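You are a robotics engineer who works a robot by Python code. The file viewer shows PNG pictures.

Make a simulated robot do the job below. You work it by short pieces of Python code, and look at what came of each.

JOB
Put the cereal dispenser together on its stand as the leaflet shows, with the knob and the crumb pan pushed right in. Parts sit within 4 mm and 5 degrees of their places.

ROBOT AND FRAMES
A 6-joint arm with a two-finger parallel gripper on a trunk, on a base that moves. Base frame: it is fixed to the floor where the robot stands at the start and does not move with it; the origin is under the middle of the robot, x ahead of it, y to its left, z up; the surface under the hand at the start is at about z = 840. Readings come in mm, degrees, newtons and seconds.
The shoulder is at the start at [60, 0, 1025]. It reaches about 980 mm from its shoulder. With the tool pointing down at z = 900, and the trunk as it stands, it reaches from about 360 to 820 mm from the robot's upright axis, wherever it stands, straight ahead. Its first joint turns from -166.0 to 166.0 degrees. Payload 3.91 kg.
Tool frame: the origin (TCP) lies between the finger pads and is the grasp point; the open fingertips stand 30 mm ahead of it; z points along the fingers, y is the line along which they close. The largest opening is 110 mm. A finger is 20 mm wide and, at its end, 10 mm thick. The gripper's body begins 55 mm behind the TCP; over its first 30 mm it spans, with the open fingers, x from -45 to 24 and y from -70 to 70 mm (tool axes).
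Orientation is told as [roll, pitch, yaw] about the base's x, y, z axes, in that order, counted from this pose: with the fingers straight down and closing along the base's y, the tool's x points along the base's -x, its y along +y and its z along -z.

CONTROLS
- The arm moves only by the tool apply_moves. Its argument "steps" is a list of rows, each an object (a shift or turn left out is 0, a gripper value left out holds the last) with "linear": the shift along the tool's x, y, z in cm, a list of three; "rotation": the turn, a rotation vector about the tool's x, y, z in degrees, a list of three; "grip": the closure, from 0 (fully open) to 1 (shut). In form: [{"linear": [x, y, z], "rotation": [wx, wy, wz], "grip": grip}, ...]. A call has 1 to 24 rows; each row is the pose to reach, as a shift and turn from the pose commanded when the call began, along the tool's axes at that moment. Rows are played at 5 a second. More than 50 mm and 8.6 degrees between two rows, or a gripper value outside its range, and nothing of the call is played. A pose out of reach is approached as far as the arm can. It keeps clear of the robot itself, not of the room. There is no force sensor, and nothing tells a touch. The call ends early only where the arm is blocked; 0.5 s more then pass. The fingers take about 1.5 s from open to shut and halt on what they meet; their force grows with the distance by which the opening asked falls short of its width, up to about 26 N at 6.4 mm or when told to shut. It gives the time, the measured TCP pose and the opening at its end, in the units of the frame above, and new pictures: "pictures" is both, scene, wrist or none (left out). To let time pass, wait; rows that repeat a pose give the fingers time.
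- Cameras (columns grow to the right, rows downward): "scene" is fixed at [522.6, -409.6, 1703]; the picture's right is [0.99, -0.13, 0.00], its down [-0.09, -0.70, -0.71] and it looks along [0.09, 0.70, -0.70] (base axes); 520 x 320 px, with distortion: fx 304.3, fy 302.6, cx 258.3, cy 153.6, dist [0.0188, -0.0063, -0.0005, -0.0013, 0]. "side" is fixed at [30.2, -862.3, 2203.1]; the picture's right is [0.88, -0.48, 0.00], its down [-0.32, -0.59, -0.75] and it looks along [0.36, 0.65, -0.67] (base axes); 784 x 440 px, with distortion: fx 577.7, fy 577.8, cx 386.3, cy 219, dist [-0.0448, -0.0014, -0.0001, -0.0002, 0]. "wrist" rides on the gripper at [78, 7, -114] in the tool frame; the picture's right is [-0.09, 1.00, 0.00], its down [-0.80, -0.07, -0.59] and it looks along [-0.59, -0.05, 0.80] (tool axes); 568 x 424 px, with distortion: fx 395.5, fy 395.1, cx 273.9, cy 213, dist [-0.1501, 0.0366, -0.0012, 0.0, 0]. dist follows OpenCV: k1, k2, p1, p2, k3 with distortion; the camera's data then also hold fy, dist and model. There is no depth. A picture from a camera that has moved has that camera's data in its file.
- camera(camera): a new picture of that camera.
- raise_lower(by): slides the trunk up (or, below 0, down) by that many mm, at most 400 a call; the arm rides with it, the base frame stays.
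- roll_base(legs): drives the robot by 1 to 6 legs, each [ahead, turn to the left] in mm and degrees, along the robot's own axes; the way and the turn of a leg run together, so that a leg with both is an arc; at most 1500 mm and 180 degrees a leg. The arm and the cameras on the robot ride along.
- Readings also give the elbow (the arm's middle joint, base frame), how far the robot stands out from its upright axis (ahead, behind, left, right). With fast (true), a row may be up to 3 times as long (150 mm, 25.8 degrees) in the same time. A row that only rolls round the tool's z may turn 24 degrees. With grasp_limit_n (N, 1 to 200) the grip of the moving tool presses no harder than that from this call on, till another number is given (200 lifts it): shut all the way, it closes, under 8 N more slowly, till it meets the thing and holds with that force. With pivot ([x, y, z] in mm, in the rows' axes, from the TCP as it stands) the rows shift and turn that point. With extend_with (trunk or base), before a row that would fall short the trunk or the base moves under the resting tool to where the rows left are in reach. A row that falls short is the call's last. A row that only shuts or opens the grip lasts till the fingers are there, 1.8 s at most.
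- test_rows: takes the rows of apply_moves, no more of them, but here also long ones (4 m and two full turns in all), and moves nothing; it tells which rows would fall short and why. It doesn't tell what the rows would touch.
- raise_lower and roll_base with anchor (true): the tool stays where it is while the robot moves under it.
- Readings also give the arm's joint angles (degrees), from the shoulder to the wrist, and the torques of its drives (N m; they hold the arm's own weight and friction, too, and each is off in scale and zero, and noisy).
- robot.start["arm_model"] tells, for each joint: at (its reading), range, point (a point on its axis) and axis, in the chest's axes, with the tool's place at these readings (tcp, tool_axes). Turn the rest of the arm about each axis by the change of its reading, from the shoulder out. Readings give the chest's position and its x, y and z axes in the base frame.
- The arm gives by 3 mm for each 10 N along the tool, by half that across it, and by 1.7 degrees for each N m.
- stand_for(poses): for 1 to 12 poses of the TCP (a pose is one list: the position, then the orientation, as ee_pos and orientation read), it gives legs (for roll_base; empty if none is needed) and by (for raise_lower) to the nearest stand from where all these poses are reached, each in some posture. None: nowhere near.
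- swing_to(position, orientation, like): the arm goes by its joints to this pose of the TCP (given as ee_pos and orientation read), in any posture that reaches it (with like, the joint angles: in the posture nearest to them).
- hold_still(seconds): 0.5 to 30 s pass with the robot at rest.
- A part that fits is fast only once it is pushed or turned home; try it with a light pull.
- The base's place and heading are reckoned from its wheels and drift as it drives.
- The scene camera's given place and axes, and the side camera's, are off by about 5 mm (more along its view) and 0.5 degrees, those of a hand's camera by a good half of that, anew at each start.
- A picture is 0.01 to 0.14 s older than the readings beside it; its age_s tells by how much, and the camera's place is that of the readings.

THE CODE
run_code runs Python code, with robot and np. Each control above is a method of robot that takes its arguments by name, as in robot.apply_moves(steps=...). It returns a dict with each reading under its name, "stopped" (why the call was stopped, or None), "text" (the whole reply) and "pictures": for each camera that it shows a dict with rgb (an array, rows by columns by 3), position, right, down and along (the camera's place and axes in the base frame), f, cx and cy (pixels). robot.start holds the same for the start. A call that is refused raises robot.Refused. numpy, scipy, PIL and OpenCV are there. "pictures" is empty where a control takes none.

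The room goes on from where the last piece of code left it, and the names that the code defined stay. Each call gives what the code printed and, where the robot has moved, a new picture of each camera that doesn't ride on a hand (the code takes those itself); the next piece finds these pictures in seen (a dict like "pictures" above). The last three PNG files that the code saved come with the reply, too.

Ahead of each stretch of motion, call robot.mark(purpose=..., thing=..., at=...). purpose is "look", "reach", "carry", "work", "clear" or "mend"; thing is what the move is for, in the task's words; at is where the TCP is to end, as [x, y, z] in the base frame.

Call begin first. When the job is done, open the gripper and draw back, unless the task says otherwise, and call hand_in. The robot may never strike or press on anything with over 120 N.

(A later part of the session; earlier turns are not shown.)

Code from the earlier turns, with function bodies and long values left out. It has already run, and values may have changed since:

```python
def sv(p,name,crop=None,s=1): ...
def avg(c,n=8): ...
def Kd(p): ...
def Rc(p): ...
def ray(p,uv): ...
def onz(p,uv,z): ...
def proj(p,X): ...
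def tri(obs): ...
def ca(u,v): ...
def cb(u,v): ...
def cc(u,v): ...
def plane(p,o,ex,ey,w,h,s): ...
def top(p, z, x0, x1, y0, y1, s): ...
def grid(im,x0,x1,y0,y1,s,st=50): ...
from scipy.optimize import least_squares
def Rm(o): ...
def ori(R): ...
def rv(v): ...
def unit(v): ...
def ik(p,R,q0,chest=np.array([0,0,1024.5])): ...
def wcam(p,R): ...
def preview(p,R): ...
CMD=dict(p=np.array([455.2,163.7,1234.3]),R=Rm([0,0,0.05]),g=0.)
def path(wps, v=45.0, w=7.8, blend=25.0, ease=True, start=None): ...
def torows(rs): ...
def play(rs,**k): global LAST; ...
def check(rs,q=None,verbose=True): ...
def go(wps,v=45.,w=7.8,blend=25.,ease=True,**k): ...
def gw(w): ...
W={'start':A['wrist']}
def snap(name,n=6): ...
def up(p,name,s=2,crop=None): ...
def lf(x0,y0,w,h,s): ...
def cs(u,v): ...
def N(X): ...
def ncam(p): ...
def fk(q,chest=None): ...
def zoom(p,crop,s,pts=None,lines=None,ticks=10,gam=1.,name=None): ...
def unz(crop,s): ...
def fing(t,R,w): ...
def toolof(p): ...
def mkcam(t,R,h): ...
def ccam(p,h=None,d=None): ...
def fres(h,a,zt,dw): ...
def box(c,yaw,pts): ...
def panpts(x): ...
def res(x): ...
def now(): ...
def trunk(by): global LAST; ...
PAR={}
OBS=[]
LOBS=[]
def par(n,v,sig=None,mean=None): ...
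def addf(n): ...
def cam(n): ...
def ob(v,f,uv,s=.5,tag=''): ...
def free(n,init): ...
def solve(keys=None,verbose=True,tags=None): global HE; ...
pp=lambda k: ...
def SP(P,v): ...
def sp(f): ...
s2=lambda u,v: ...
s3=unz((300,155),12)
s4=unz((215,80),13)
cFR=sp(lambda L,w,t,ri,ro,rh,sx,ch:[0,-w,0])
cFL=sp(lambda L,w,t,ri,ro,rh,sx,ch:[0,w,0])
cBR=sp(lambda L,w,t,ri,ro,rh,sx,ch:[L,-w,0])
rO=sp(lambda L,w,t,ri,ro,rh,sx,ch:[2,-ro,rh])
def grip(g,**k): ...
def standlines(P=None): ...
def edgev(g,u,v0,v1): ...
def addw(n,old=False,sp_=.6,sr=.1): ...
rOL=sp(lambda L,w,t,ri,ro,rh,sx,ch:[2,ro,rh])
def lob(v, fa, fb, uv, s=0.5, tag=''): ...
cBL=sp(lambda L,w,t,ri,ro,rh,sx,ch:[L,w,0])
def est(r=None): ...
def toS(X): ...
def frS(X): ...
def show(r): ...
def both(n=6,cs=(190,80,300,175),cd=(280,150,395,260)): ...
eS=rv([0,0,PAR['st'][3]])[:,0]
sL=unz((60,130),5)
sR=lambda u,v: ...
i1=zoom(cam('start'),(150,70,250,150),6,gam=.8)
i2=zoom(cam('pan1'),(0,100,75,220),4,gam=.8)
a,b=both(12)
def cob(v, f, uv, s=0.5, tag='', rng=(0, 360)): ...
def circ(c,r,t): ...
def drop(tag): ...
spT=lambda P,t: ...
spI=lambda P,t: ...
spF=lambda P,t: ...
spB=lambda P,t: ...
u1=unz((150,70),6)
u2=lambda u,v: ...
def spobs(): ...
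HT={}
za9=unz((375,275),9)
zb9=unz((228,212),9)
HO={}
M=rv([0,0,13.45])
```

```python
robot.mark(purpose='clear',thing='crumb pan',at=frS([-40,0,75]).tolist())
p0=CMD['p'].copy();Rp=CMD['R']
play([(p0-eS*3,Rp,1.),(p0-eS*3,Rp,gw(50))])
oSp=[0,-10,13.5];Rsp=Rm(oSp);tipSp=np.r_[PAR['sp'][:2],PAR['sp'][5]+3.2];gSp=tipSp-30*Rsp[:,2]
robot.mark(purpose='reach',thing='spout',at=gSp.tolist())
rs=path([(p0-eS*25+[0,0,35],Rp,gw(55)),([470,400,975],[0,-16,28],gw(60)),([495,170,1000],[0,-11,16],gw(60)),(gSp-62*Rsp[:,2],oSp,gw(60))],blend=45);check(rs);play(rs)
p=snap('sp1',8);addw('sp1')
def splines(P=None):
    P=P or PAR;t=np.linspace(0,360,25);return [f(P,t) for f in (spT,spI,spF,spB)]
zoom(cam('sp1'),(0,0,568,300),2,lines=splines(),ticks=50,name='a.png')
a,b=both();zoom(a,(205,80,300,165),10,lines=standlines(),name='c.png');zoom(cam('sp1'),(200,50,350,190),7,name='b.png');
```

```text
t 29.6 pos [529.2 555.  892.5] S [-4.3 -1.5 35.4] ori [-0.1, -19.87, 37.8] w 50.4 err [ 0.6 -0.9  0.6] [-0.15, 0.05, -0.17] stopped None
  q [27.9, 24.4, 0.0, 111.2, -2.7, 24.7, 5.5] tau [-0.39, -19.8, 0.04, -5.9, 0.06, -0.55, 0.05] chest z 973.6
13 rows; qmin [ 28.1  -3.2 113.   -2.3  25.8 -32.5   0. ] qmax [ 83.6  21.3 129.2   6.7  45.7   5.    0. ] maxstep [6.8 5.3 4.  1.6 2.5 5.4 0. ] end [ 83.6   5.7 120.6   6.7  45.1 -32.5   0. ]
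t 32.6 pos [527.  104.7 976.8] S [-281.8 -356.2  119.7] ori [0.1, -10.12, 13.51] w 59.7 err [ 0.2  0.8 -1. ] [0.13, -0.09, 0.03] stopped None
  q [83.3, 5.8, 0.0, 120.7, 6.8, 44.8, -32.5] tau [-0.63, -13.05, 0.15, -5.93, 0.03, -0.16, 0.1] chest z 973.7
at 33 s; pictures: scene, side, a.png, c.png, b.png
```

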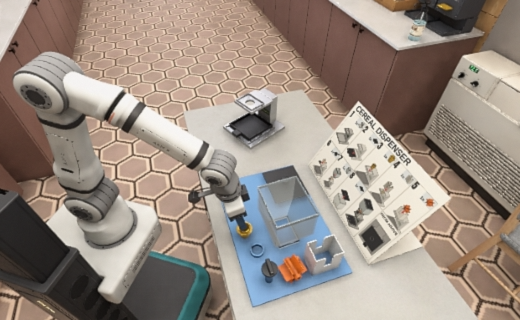

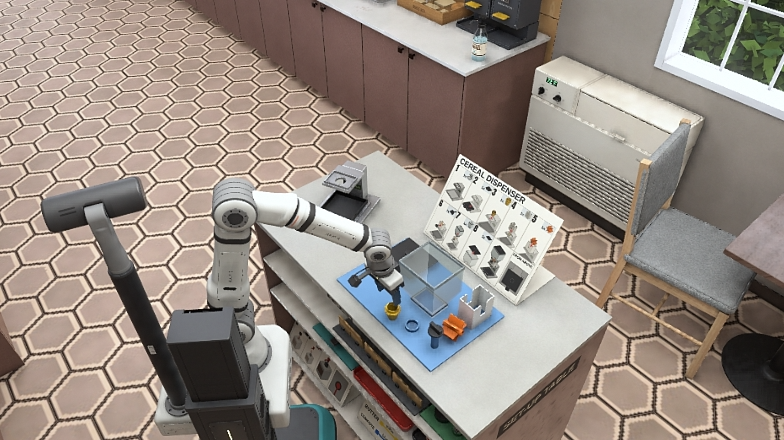

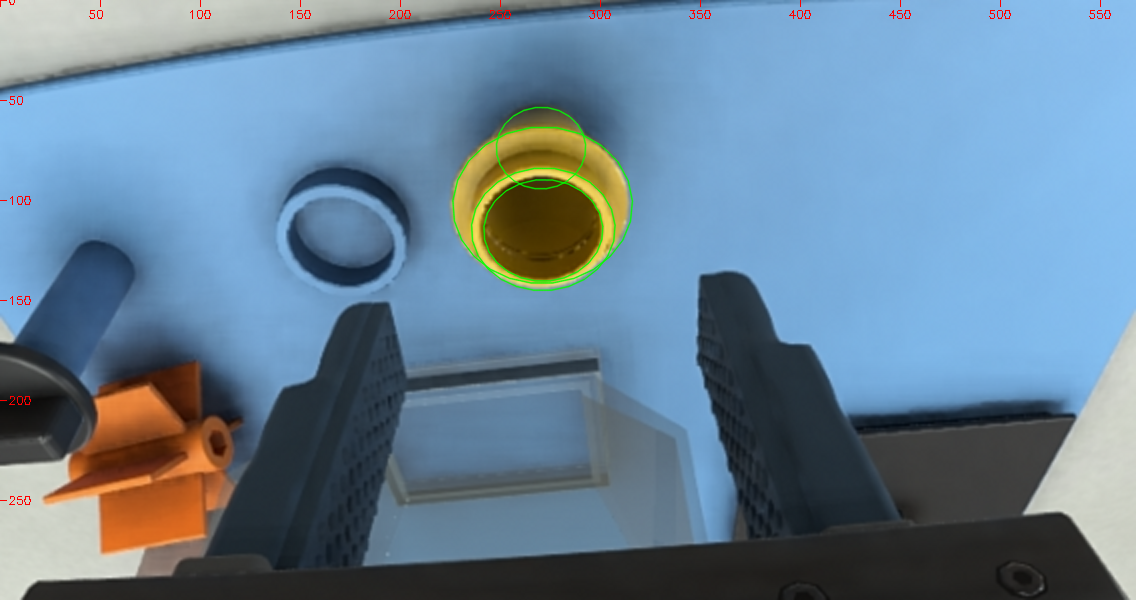

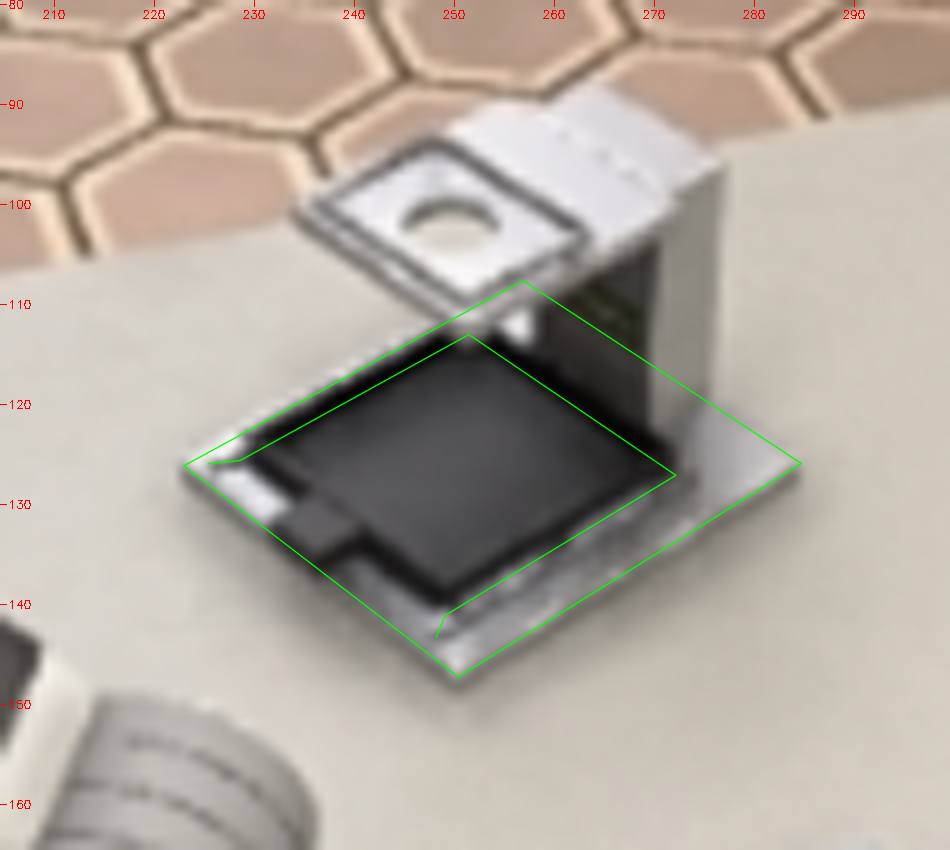

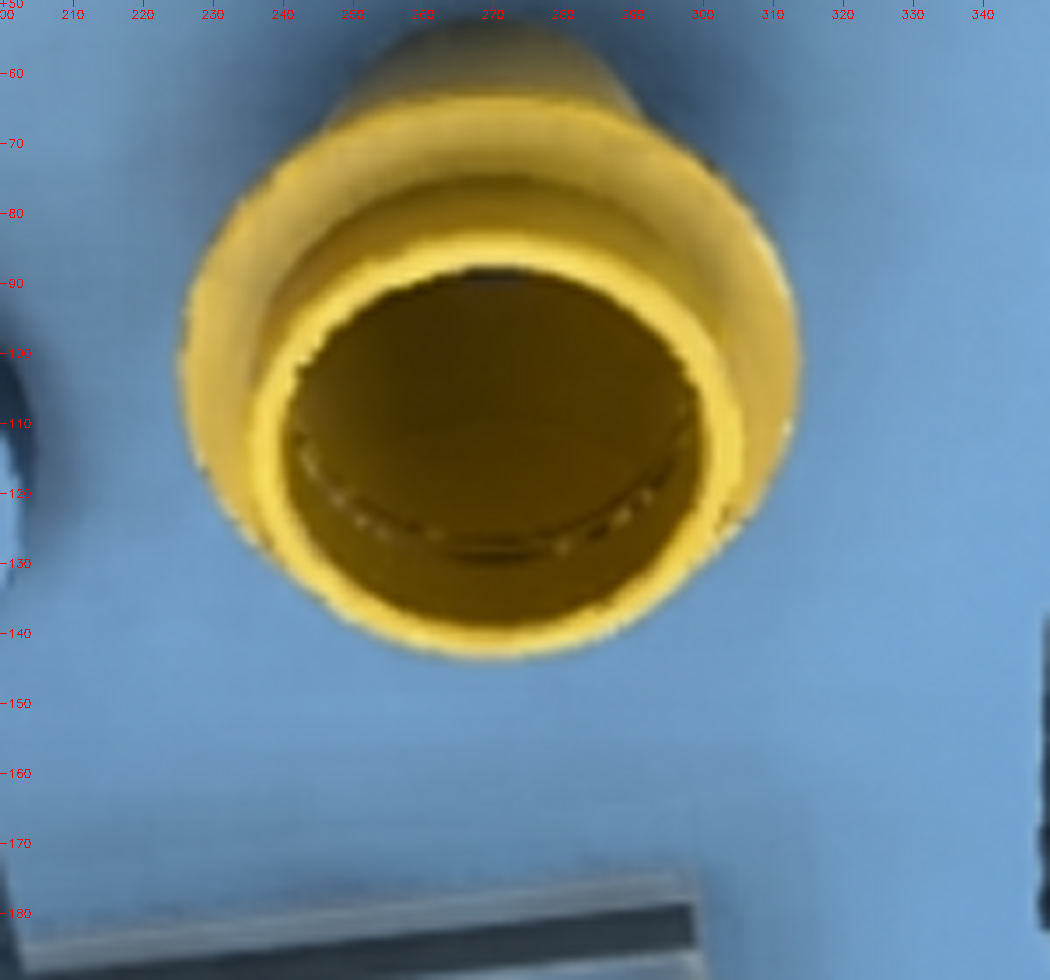

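```python
u3=unz((200,50),7)
spC=lambda P,t:circ(np.r_[P['sp'][:2],P['sp'][5]],P['sp'][3],t)
cob('sp1',spT,[u3(*x) for x in [(249,440),(743,440),(492,230),(492,659)]],.5,'sp:T');cob('sp1',spI,[u3(*x) for x in [(282,440),(706,440),(492,266),(492,628)]],.5,'sp:I')
cob('sp1',spF,[u3(*x) for x in [(179,360),(802,360)]],.5,'sp:F');cob('sp1',spC,[u3(492,176)],.6,'sp:C');cob('sp1',spB,[u3(490,20)],.8,'sp:B')
solve()
tipSp=np.r_[PAR['sp'][:2],PAR['sp'][5]+2.8];gSp=tipSp-30*Rsp[:,2];print(gSp)
```

```text
he [1.22, 0.0, 3.08, -0.02, -0.01, -0.28] +- [0.7, 0.4, 1.3, 0.1, 0.1, 0.1]
fin [9.58, 29.71, 1.75] +- [0.2, 1.0, 0.8]
old [-0.19, 0.65, -0.21] +- [0.8, 0.8, 0.1]
v_start [-0.13, 0.04, -0.01, 0.01, 0.0, -0.05] +- 
v_leaf [0.1, 0.06, 0.08, 0.01, -0.02, 0.0] +- 
v_leaf2 [0.03, -0.12, -0.06, -0.03, -0.0, -0.01] +- 
v_pan1 [-0.3, -0.22, 0.19, 0.04, -0.03, -0.04] +- 
v_pan2 [0.6, -0.21, -0.31, -0.01, -0.01, -0.01] +- 
v_scene [2.22, 4.1, -4.33, -0.34, -0.1, 0.03] +- 
v_side [-0.88, 2.11, -0.13, 0.11, 0.54, 0.19] +- 
pan [563.01, 271.21, 848.34, 13.42, 64.42, 64.61, 20.81, 25.87, 15.4, 19.53] +- [1.1, 0.5, 1.3, 0.1, 0.3, 0.2, 0.3, 0.6, 0.2, 1.0]
st [531.55, 558.77, 857.23, 37.73] +- [1.2, 0.9, 1.4, 0.2]
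sb [196.68, 88.7, 13.51, 65.84, 73.3, 9.6, 143.19, 13.35] +- [1.3, 0.5, 0.9, 0.5, 0.4, 0.3, 1.1, 0.8]
v_pan4 [-0.14, -0.0, -0.12, -0.01, 0.02, 0.0] +- 
v_pan6 [-0.54, 0.23, 0.01, 0.01, 0.04, 0.04] +- 
v_pan7 [0.31, -0.09, 0.01, -0.02, -0.02, 0.01] +- 
sp [542.17, 107.36, 894.68, 18.47, 15.69, 884.43, 24.12, 13.67] +- [1.1, 0.5, 1.3, 0.1, 0.1, 1.4, 0.2, 0.6]
v_sp1 [0.07, 0.27, 0.26, 0.02, 0.01, 0.0] +- 
  big pan1 pan:BR [-1.4  0.7]
rms 0.56
[537.1 106.1 916.8]
at 33 s; pictures: none, as the robot has not moved
```

```python
gSp=gSp+[0,-.5,.5]
go([(gSp,oSp,gw(50))],v=22)
p=snap('sp2',4);addw('sp2')
grip(1.)
p=snap('sp3',6)
sv(np.hstack([zoom(cam('sp2'),(170,80,380,260),3,ticks=20,lines=splines()),zoom(p,(170,80,380,260),3,ticks=20)]),'a.png')
zoom(cam('sp2'),(0,100,200,300),5,name='b.png');
```

```text
t 34.1 pos [537.5 106.8 917.8] S [-271.9 -361.1   60.6] ori [0.1, -10.03, 13.54] w 50.1 err [0.4 1.1 0.6] [0.11, -0.01, 0.05] stopped None
  q [82.6, 12.3, 0.0, 123.3, 8.0, 35.9, -33.4] tau [-0.97, -16.01, 0.26, -5.69, -0.01, -0.1, 0.11] chest z 973.7
t 34.9 pos [537.6 106.7 917.8] S [-271.9 -361.2   60.6] ori [0.11, -10.04, 13.54] w 35.4 err [0.5 1.1 0.5] [0.12, -0.02, 0.05] stopped None
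  q [82.6, 12.3, 0.0, 123.3, 8.0, 35.9, -33.5] tau [-0.46, -15.0, 0.24, -5.08, 0.03, -0.14, 0.09] chest z 973.7
at 35 s; pictures: scene, side, a.png, b.png
```

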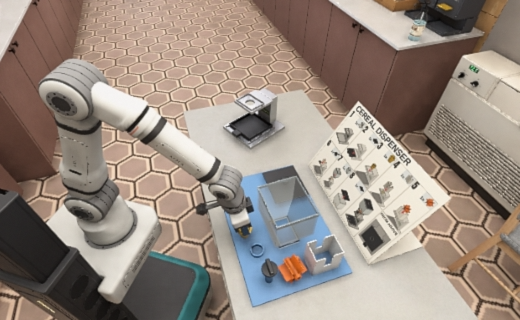

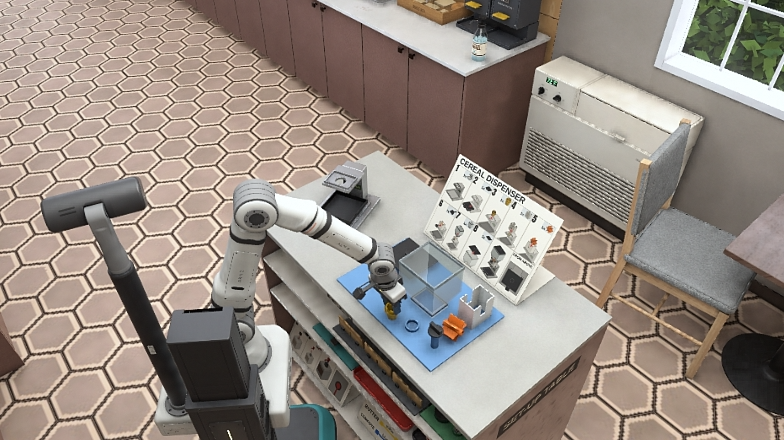

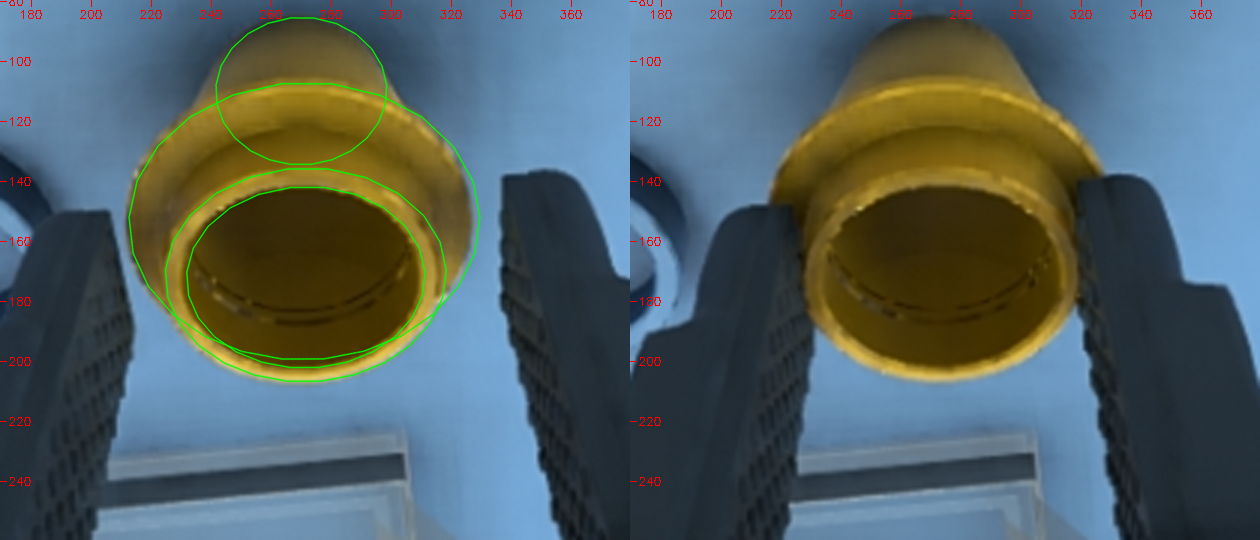

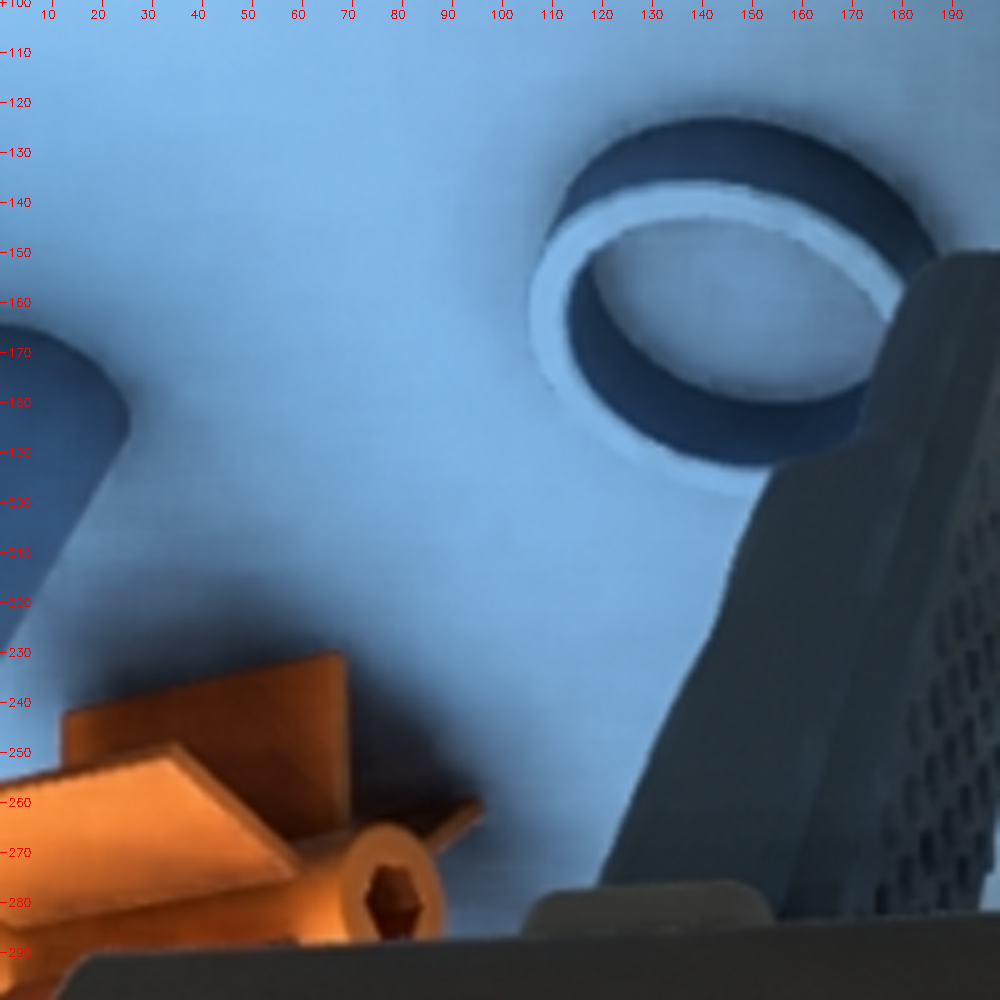

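```python
yS=PAR['st'][3]
robot.mark(purpose='carry',thing='spout',at=frS([75,0,165]).tolist())
p0=CMD['p'].copy()
rs=path([(p0+[-10,0,70],None),([520,260,1085],[0,-10,20]),(frS([55,-65,260]),[0,-10,yS])],blend=50);check(rs);play(rs)
p=snap('sp4',8);addw('sp4')
zoom(cam('sp4'),(0,0,568,300),2,lines=standlines(),ticks=50,name='a.png');zoom(cam('sp4'),(255,0,465,170),6,name='b.png');
```

```text
14 rows; qmin [ 34.9  -1.9  70.3   0.7  39.  -33.    0. ] qmax [ 83.   25.4 122.5   7.3  74.2  -3.9   0. ] maxstep [5.4 5.1 8.3 1.  6.  4.5 0. ] end [34.9 25.4 70.3  0.7 74.2 -3.9  0. ]
t 38.2 pos [ 615.4  541.8 1116.9] S [ 56.  -64.7 259.7] ori [-0.29, -10.07, 37.91] w 35.4 err [ 0.6  0.8 -0.3] [-0.18, -0.23, 0.13] stopped None
  q [34.8, 25.6, 0.0, 70.3, 0.4, 74.1, -3.9] tau [-0.24, -23.33, 0.36, -6.44, 0.11, -0.25, 0.01] chest z 973.7
at 38 s; pictures: scene, side, a.png, b.png
```

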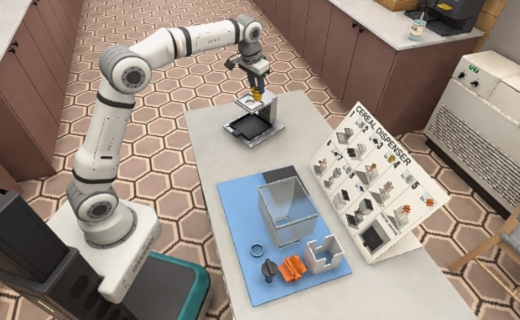

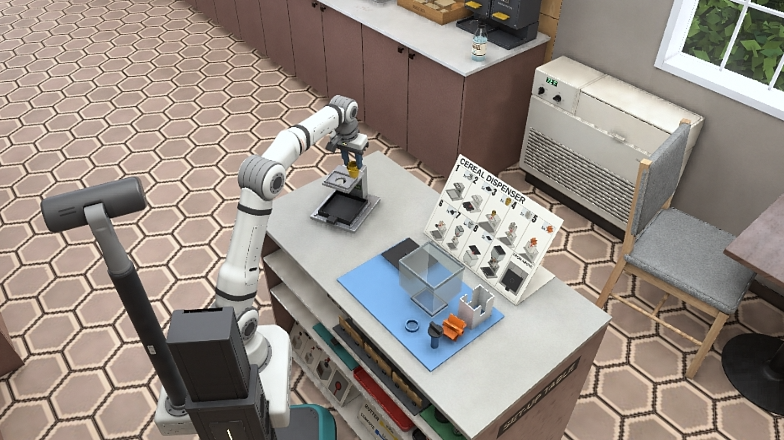

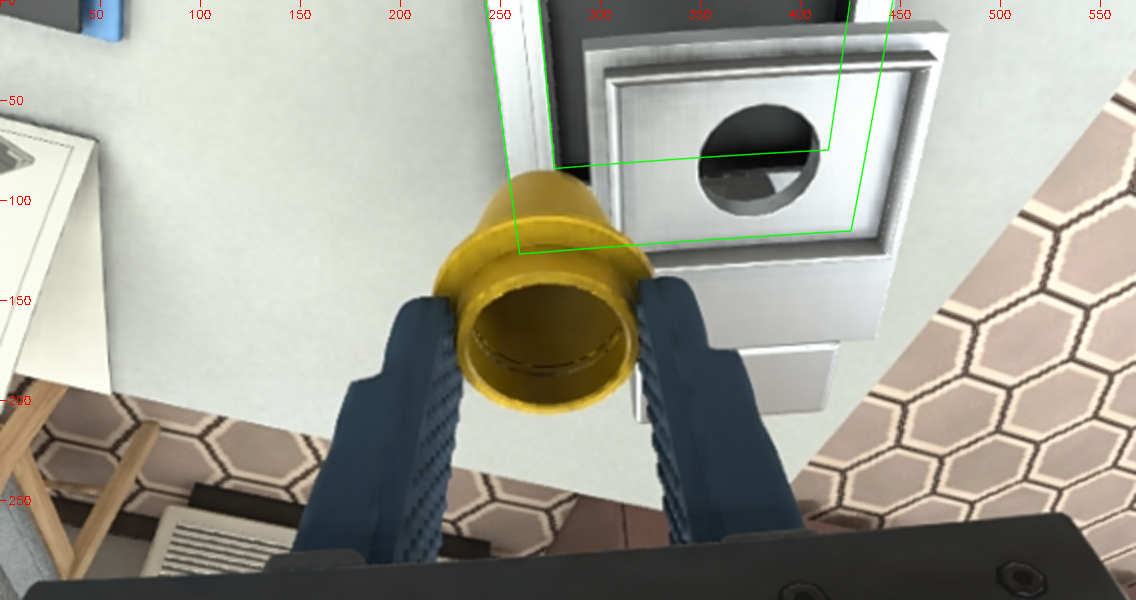

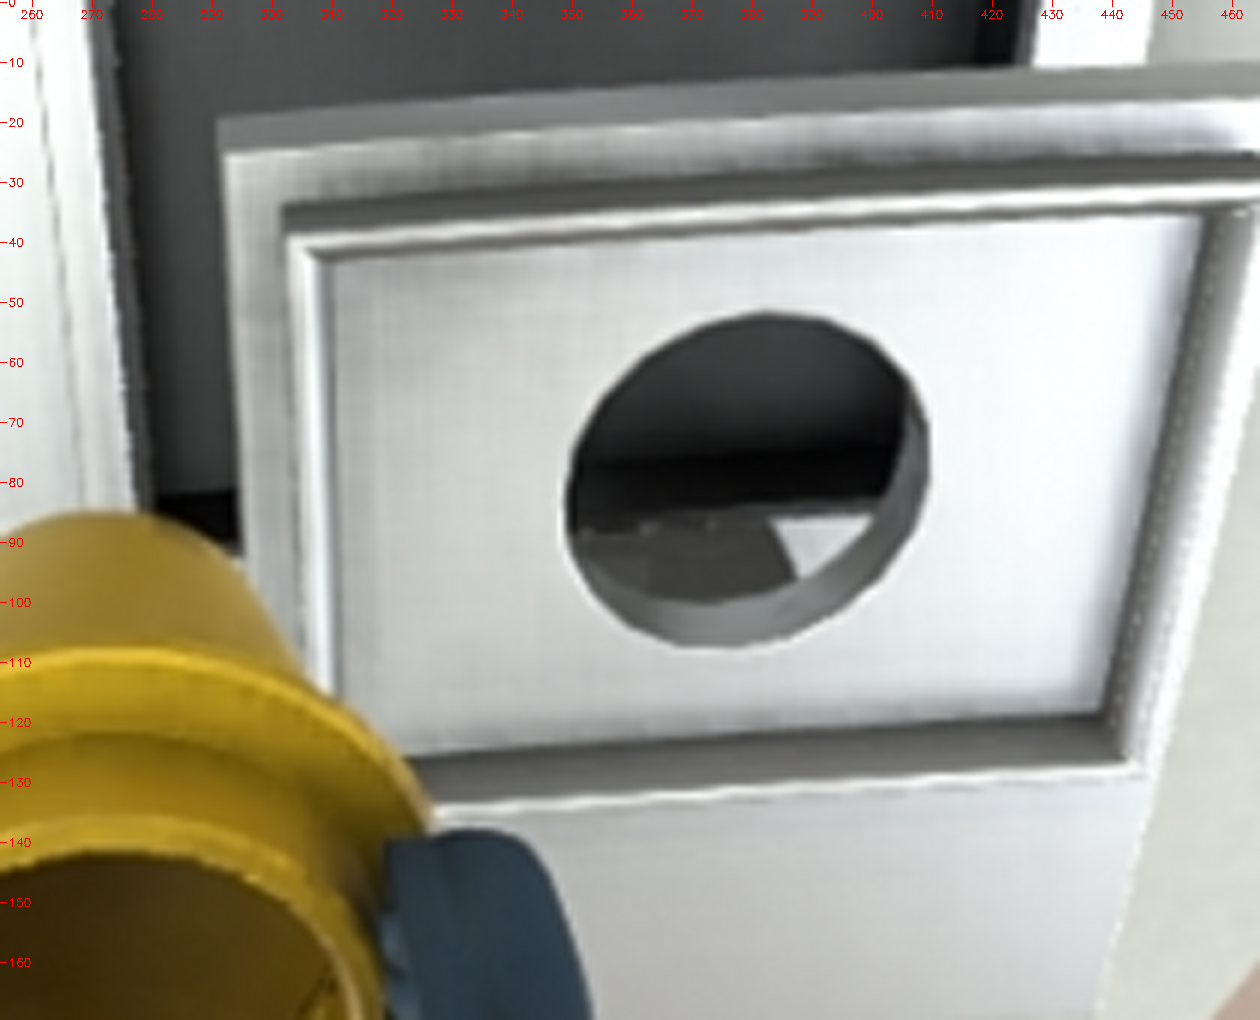

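```python
par('ar',[79,0,129,19, 45,54, 37,48,8, 32,43],[20,.5,20,10,20,20,20,20,10,20,20])
# hole x,y, top z, hole r; plate half depth, half width; rim outer hx, hy, height; rim inner hx, hy
def AP(P,v): return SP(P,np.array(v,float)+P['ar'][:3])
def ap(f): return lambda P:AP(P,f(*P['ar'][3:]))
arH=lambda P,t:AP(P,circ([0,0,0],P['ar'][3],t))
aFR=ap(lambda r,a,b,c,d,h,e,f:[-a,-b,0]);aFL=ap(lambda r,a,b,c,d,h,e,f:[-a,b,0]);aBL=ap(lambda r,a,b,c,d,h,e,f:[a,b,0]);aBR=ap(lambda r,a,b,c,d,h,e,f:[a,-b,0])
def rimo(sx,sy,top): return ap(lambda r,a,b,c,d,h,e,f:[sx*c,sy*d,h*top])
def rimi(sx,sy): return ap(lambda r,a,b,c,d,h,e,f:[sx*e,sy*f,0])
u4=unz((255,0),6)
def arobs():
    drop('ar:')
    cob('sp4',arH,[u4(*x) for x in [(565,500),(600,402),(680,335),(775,312),(870,345),(930,455),(900,560),(820,625),(720,649),(620,612)]],.5,'ar:H')
    ob('sp4',aFR,u4(220,153),.5,'ar:FR');ob('sp4',aFL,cc(948,31),.7,'ar:FL');ob('sp4',rimo(-1,-1,0),u4(281,206),.5,'ar:r');ob('sp4',rimo(-1,-1,1),u4(286,236),.5,'ar:r');ob('sp4',rimo(1,1,1),u4(1148,773),.8,'ar:r')
    ob('sp4',rimi(1,1),u4(1102,713),.7,'ar:i');lob('sp4',aFL,aBL,[u4(1098,1005)],.6,'ar:l');lob('sp4',aFR,aBR,[u4(243,540)],.6,'ar:l')
    lob('sp4',rimo(1,1,1),rimo(1,-1,1),[u4(450,818)],.6,'ar:l');lob('sp4',rimo(-1,1,0),rimo(-1,-1,0),[u4(1200,153)],.6,'ar:l');lob('sp4',rimi(1,1),rimi(1,-1),[u4(430,756)],.6,'ar:l')
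    ob('side',lambda P:AP(P,[0,0,0]),s3(486,315),.5,'ar:c');ob('scene',lambda P:AP(P,[0,0,0]),s4(456,296),.5,'ar:c')
    ob('side',aFR,s3(574,440),.7,'ar:FR');ob('side',aFL,s3(262,337),.5,'ar:FL');ob('scene',aFL,s4(247,272),.5,'ar:FL');ob('scene',aFR,s4(475,418),.7,'ar:FR')
    lob('sp4',cFL,cBL,[u4(1150,40)],.6,'ar:b');lob('sp4',cFR,cBR,[cc(492,40),cc(507,165)],.8,'ar:b')
for i in range(2): arobs();solve(['ar'],verbose=False,tags=['ar'])
arobs();solve()
def armlines(P=None):
    P=P or PAR;return [arH(P,np.linspace(0,360,25)),[f(P) for f in (aBR,aFR,aFL,aBL)],[rimo(a,b,1)(P) for a,b in [(1,1),(1,-1),(-1,-1),(-1,1),(1,1)]],[rimi(a,b)(P) for a,b in [(1,1),(1,-1),(-1,-1),(-1,1),(1,1)]]]
zoom(cam('sp4'),(230,0,490,180),4,lines=armlines()+standlines(),name='a.png');print(AP(PAR,[0,0,0]))
```

```text
he [1.05, 0.12, 3.5, -0.02, 0.03, -0.28] +- [0.7, 0.4, 1.3, 0.1, 0.1, 0.1]
fin [9.56, 29.87, 1.57] +- [0.2, 0.9, 0.8]
old [-0.12, 0.63, -0.24] +- [0.8, 0.8, 0.1]
v_start [-0.11, 0.05, 0.14, 0.04, -0.02, -0.05] +- 
v_leaf [0.09, 0.05, 0.06, 0.01, -0.02, 0.0] +- 
v_leaf2 [0.05, -0.16, -0.07, -0.03, -0.0, -0.02] +- 
v_pan1 [-0.2, -0.16, 0.14, 0.04, -0.03, -0.06] +- 
v_pan2 [0.68, -0.2, -0.37, -0.0, -0.01, -0.01] +- 
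v_scene [2.82, 3.71, -4.45, -0.33, -0.03, -0.06] +- 
v_side [0.47, 0.64, 1.44, 0.16, 0.69, 0.08] +- 
pan [563.55, 271.27, 847.81, 13.37, 64.47, 64.66, 20.83, 25.88, 15.42, 19.52] +- [1.1, 0.5, 1.3, 0.1, 0.3, 0.2, 0.3, 0.6, 0.2, 1.0]
st [532.33, 559.47, 856.43, 37.71] +- [1.0, 0.8, 1.3, 0.1]
sb [197.06, 89.11, 13.52, 66.18, 73.66, 9.61, 143.54, 13.38] +- [1.3, 0.3, 0.9, 0.4, 0.3, 0.3, 1.1, 0.8]
v_pan4 [-0.26, 0.09, -0.06, 0.01, 0.03, 0.02] +- 
v_pan6 [-0.57, 0.37, 0.07, 0.01, 0.04, 0.04] +- 
v_pan7 [0.37, 0.1, 0.08, -0.02, -0.02, 0.02] +- 
sp [542.5, 107.37, 894.25, 18.47, 15.69, 884.0, 24.13, 13.62] +- [1.1, 0.5, 1.3, 0.1, 0.1, 1.4, 0.2, 0.6]
v_sp1 [0.14, 0.24, 0.29, 0.02, 0.0, 0.0] +- 
v_sp2 [0.0, -0.0, 0.0, -0.0, 0.0, 0.0] +- 
v_sp4 [-0.18, -0.43, -0.26, -0.06, 0.0, -0.01] +- 
ar [79.22, 0.06, 132.93, 19.07, 38.87, 51.97, 33.42, 46.77, 7.71, 30.41, 43.36] +- [1.2, 0.4, 1.5, 0.2, 0.4, 0.4, 0.3, 0.4, 0.5, 0.5, 0.6]
  big pan1 pan:BR [-1.4  0.7]
rms 0.56
[595.  608.  989.4]
at 38 s; pictures: a.png
```

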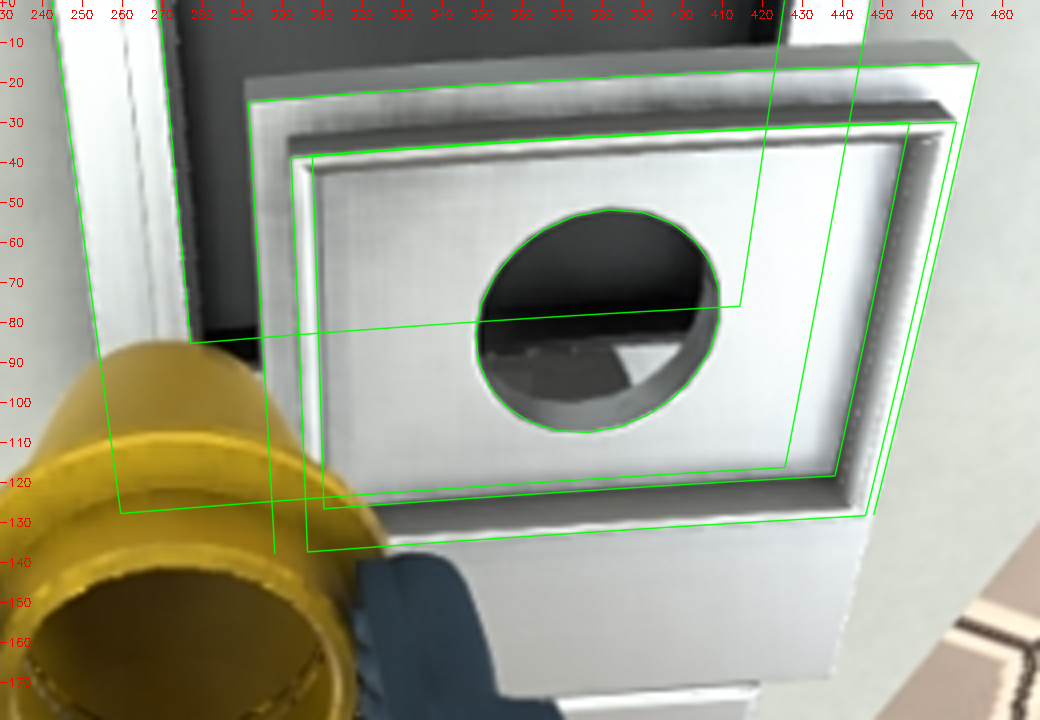

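```python
yS=PAR['st'][3];eS=rv([0,0,yS])[:,0]
H0=AP(PAR,[0,0,0]);oS=[0,-10,yS]
go([(H0-4.9*eS+[0,0,108],oS),(H0-4.9*eS+[0,0,84],oS)],v=30,blend=25)
p=snap('sp5',8);addw('sp5')
zoom(cam('sp5'),(130,0,430,240),4,lines=armlines(),ticks=20,name='a.png');zoom(cam('sp5'),(130,0,430,240),4,ticks=20,name='b.png');
```

```text
t 39.6 pos [ 589.6  605.  1072.6] S [ 73.1   1.  216.2] ori [-0.02, -10.27, 37.8] w 35.4 err [-1.5  0.1 -0.8] [0.15, -0.23, 0.08] stopped None
  q [28.4, 28.9, 0.0, 72.0, -0.5, 68.9, 2.8] tau [-0.92, -24.55, -0.06, -7.4, -0.04, -0.14, 0.11] chest z 973.7
at 40 s; pictures: scene, side, a.png, b.png
```

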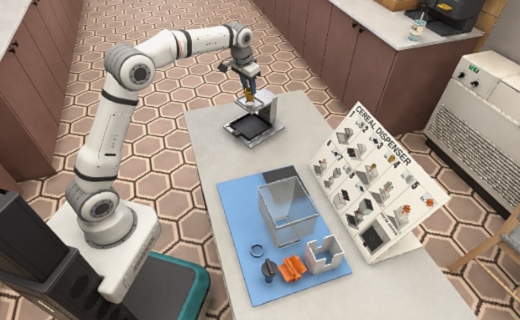

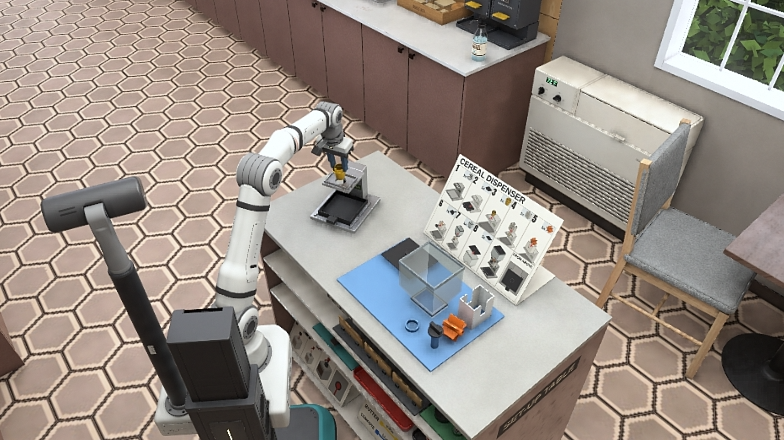

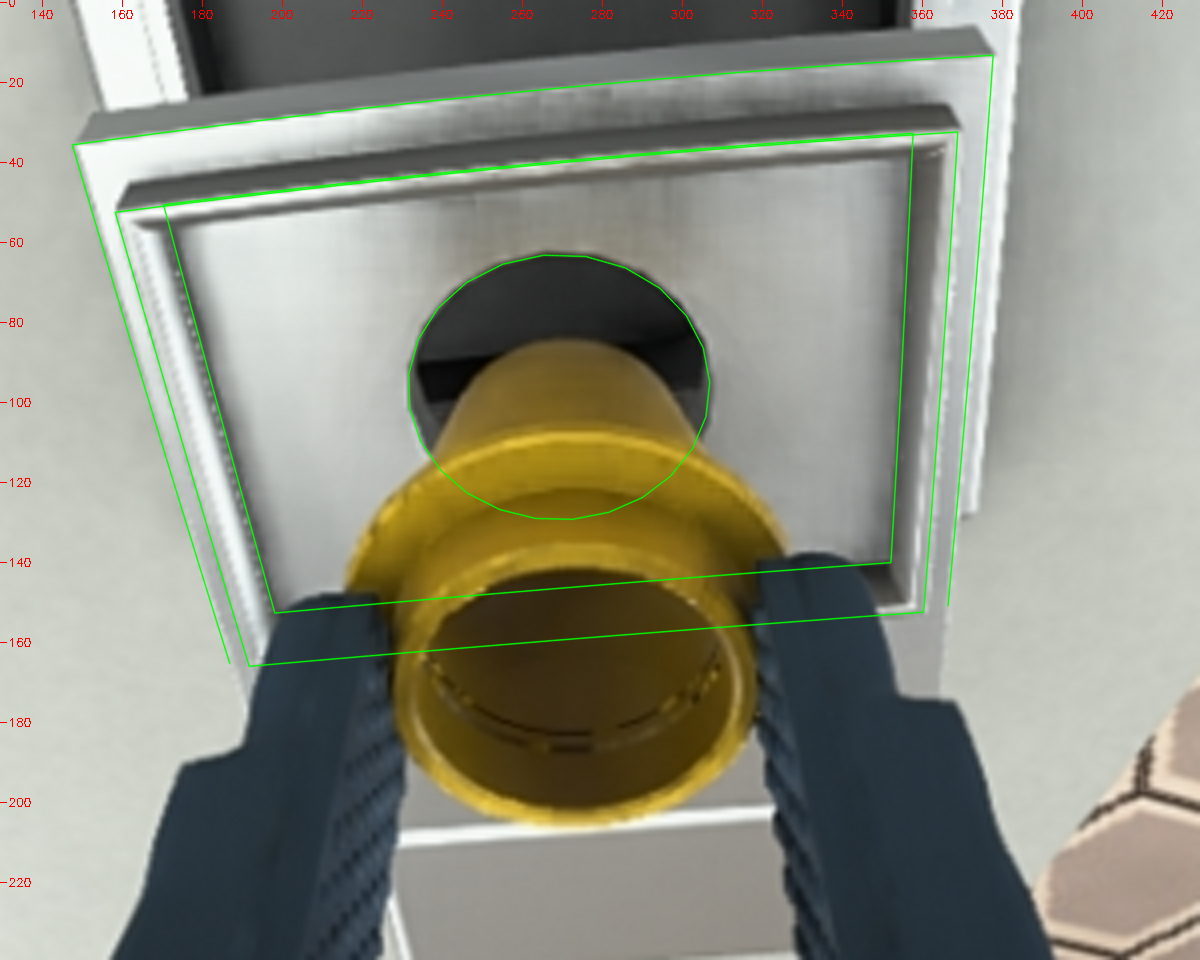

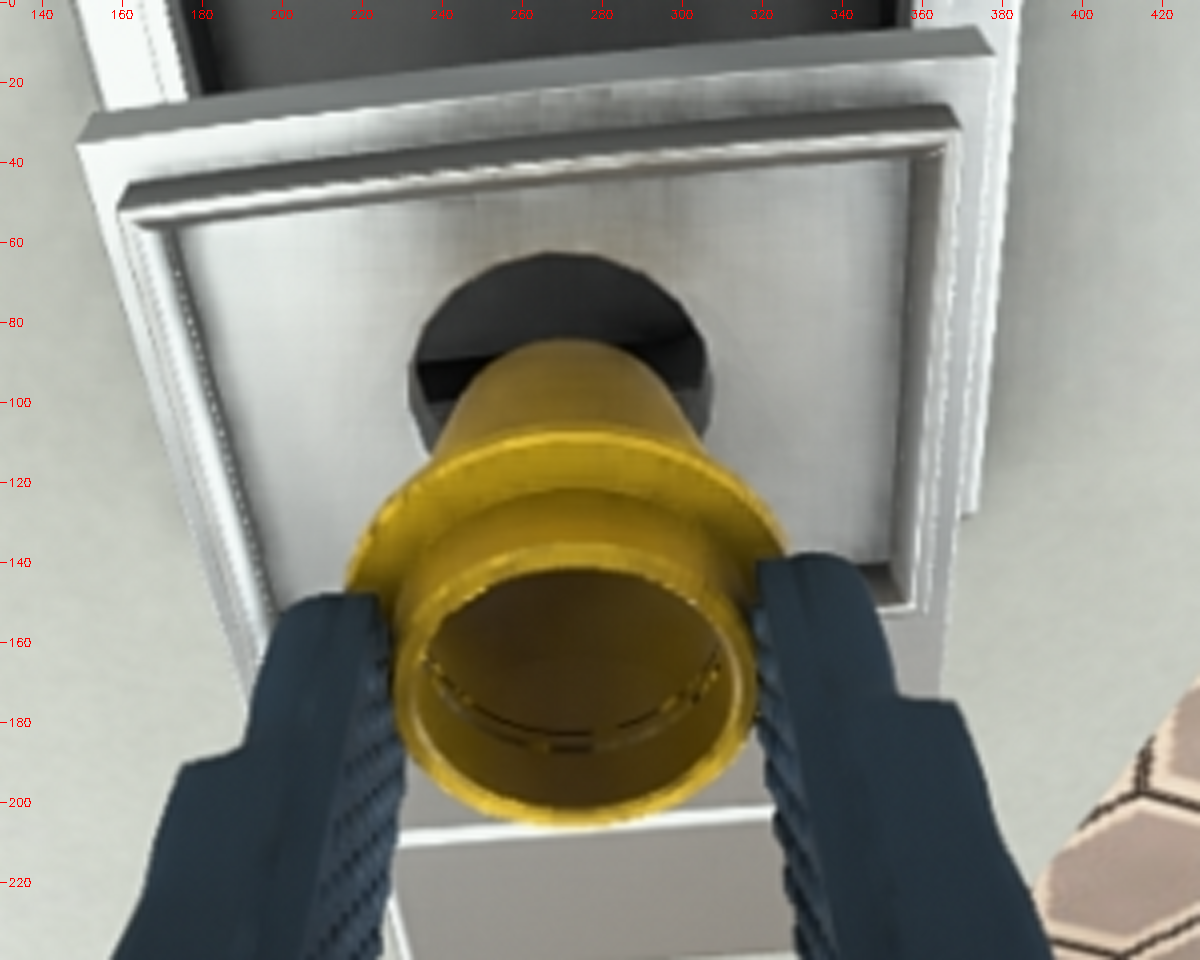

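```python
u5=unz((130,0),4)
cob('sp5',arH,[u5(*x) for x in [(408,385),(440,304),(560,251),(680,305),(711,385)]],.5,'ar2:H')
for f,uv in [(aFR,(76,146)),(aFL,(996,54)),(rimo(-1,-1,0),(129,185)),(rimo(-1,1,0),(949,103)),(rimi(1,1),(888,563))]: ob('sp5',f,u5(*uv),.5,'ar2:p')
ob('sp5',cBL,u5(979,517),.7,'ar2:b');lob('sp5',cFL,cBL,[u5(1019,10)],.6,'ar2:b');lob('sp5',cFR,cBR,[u5(82,10)],.8,'ar2:b')
solve(verbose=False);print(PAR['he'],PAR['st'],PAR['ar'],AP(PAR,[0,0,0]))
c=cam('sp5')
def res(x):
    t=np.linspace(0,360,721);out=[]
    for r_,dz,uvs in [(PAR['sp'][3],0,[(393,690),(760,670),(575,542),(575,828)]),(PAR['sp'][4],0,[(575,567),(575,808)]),(PAR['sp'][7],PAR['pan'][2]-PAR['sp'][2],[(565,339),(480,378),(650,375)])]:
        q=proj(c,circ(x+[0,0,dz],r_,t));out+=[np.linalg.norm(q-u5(*uv),axis=1).min() for uv in uvs]
    return np.array(out)
s=least_squares(res,c['tool'][0]+4.9*eS+[0,0,-23.5]);print(s.x,s.fun,'rel',(s.x-c['tool'][0])@rv([0,0,yS]))
d=AP(PAR,[0,0,0])-s.x;print('to hole',d@rv([0,0,yS]))
```

```text
[ 1.1  0.1  3.4 -0.   0.  -0.3] [532.2 559.4 856.5  37.8] [ 78.8  -0.1 133.5  19.1  38.6  51.8  33.3  46.8   7.7  30.5  42.7] [594.5 607.6 989.9]
[ 594.   608.3 1048.2] [0.9 0.3 0.2 0.6 0.2 0.2 0.7 0.3 0.8] rel [  5.6   0.2 -24.4]
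to hole [ -0.   -0.9 -58.3]
at 40 s; pictures: none, as the robot has not moved
```

```python
nS=rv([0,0,yS])[:,1];p0=CMD['p']-.9*nS
play([(p0+[0,0,-dz],CMD['R'],1.) for dz in [8,20,31,39,43.5,45.5]])
p=snap('sp6',6);addw('sp6')
zoom(cam('sp6'),(110,20,450,260),3,lines=armlines(),ticks=20,name='a.png');
```

```text
t 41.2 pos [ 591.2  605.1 1028. ] S [ 74.6  -0.  171.5] ori [0.02, -10.31, 37.75] w 35.4 err [-0.5  0.8  0.1] [0.21, -0.23, 0.04] stopped None
  q [28.6, 29.9, 0.0, 77.1, -0.4, 62.7, 2.6] tau [1.0, -24.19, 0.25, -5.96, -0.3, -0.14, 0.06] chest z 973.7
at 41 s; pictures: scene, side, a.png
```

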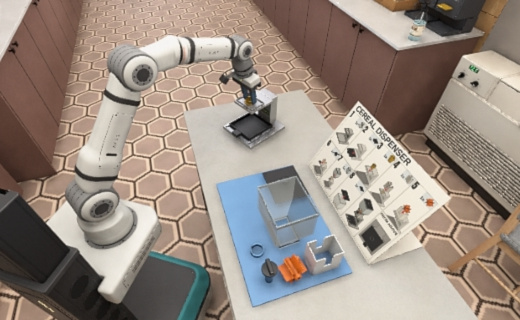

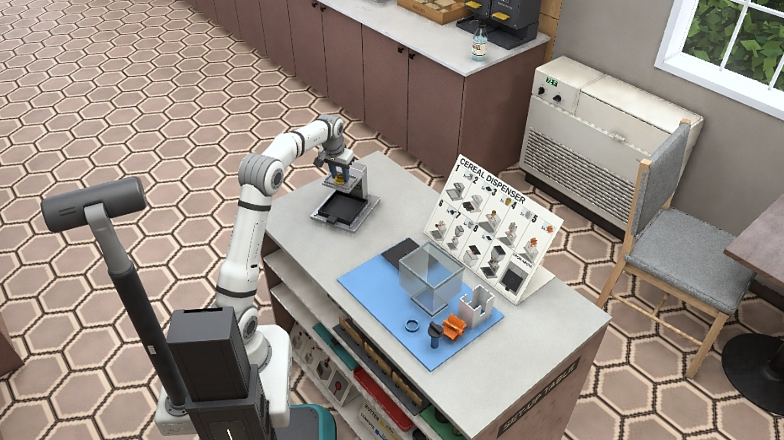

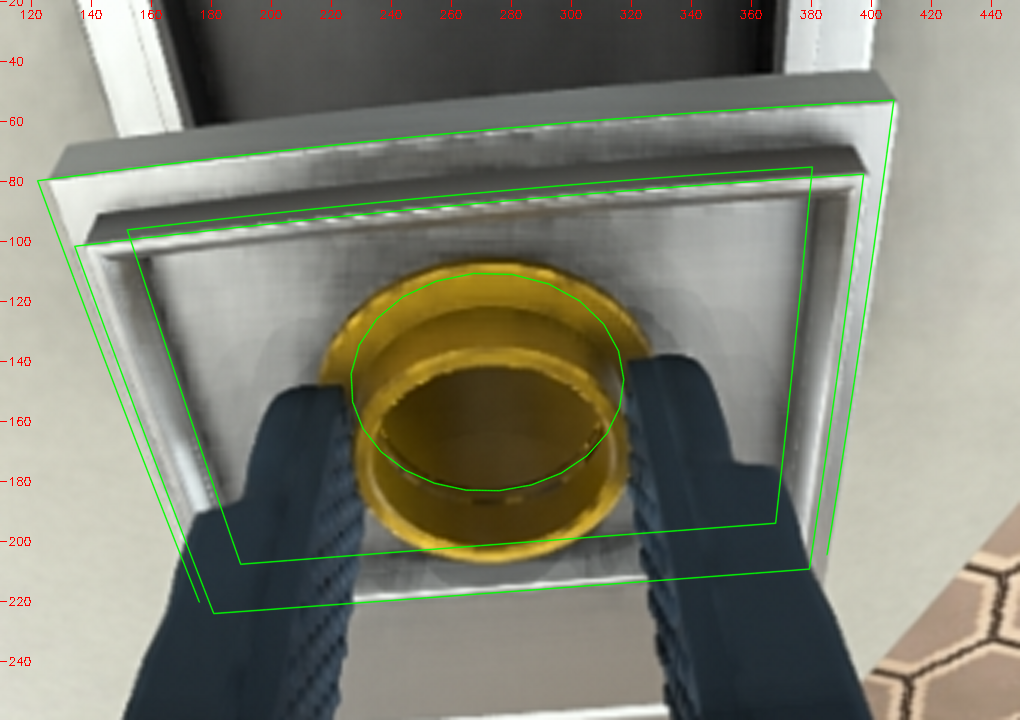

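```python
u6=unz((110,20),3)
for f,uv in [(aFR,(45,182)),(aFL,(898,101)),(rimo(-1,-1,0),(98,214)),(rimo(-1,1,0),(853,144))]: ob('sp6',f,u6(*uv),.6,'ar2:p')
p0=CMD['p']+[0,0,-2]
play([(p0,CMD['R'],1.),(p0,CMD['R'],gw(47))])
p=snap('sp7',4)
hc=np.array([757,-1,936.]);oH=[0,-8,103.4];RH=Rm(oH);gH=hc+[0,0,-21]-30*RH[:,2]
robot.mark(purpose='reach',thing='housing',at=gH.tolist())
rs=path([(p0+[0,0,60],None,gw(55)),([680,330,1115],[0,-9,62],gw(80)),([755,0,1105],[0,-8,98],gw(100)),(gH-95*RH[:,2],oH,gw(100))],blend=50);check(rs);print(robot.test_rows(steps=torows(rs[:24]))['text']);play(rs)
p=snap('h1',8);addw('h1')
zoom(cam('h1'),(0,0,568,300),2,ticks=50,name='a.png');sv(W['sp7'],'b.png',(110,20,450,260),2)
```

```text
t 42.0 pos [ 592.2  605.  1025.4] S [ 75.4  -0.7 169. ] ori [0.05, -10.0, 37.81] w 46.8 err [ 0.6  0.8 -0.4] [0.04, 0.03, 0.1] stopped None
  q [28.6, 30.3, 0.0, 76.8, -0.5, 62.9, 2.7] tau [-1.24, -24.59, -0.21, -6.64, -0.19, -0.11, 0.01] chest z 973.7
19 rows; qmin [  28.7   22.5   33.3   -0.5   65.6 -123.2    0. ] qmax [ 89.   50.8  76.7   8.5 101.2   2.6   0. ] maxstep [4.5 5.4 9.3 1.3 4.9 8.7 0. ] end [  89.    50.8   38.1    6.7   95.5 -123.2    0. ]
every row is in reach
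t 46.3 pos [ 761.4  -18.8 1038.2] S [-172.8 -597.5  181.7] ori [-0.03, -7.8, 103.5] w 100.1 err [ 0.4 -0.8 -0.6] [-0.19, -0.07, 0.1] stopped None
  q [88.9, 50.8, 0.0, 38.2, 6.5, 95.3, -123.2] tau [-1.09, -30.09, 0.01, -6.55, 0.0, 0.02, 0.1] chest z 973.7
at 46 s; pictures: scene, side, a.png, b.png
```

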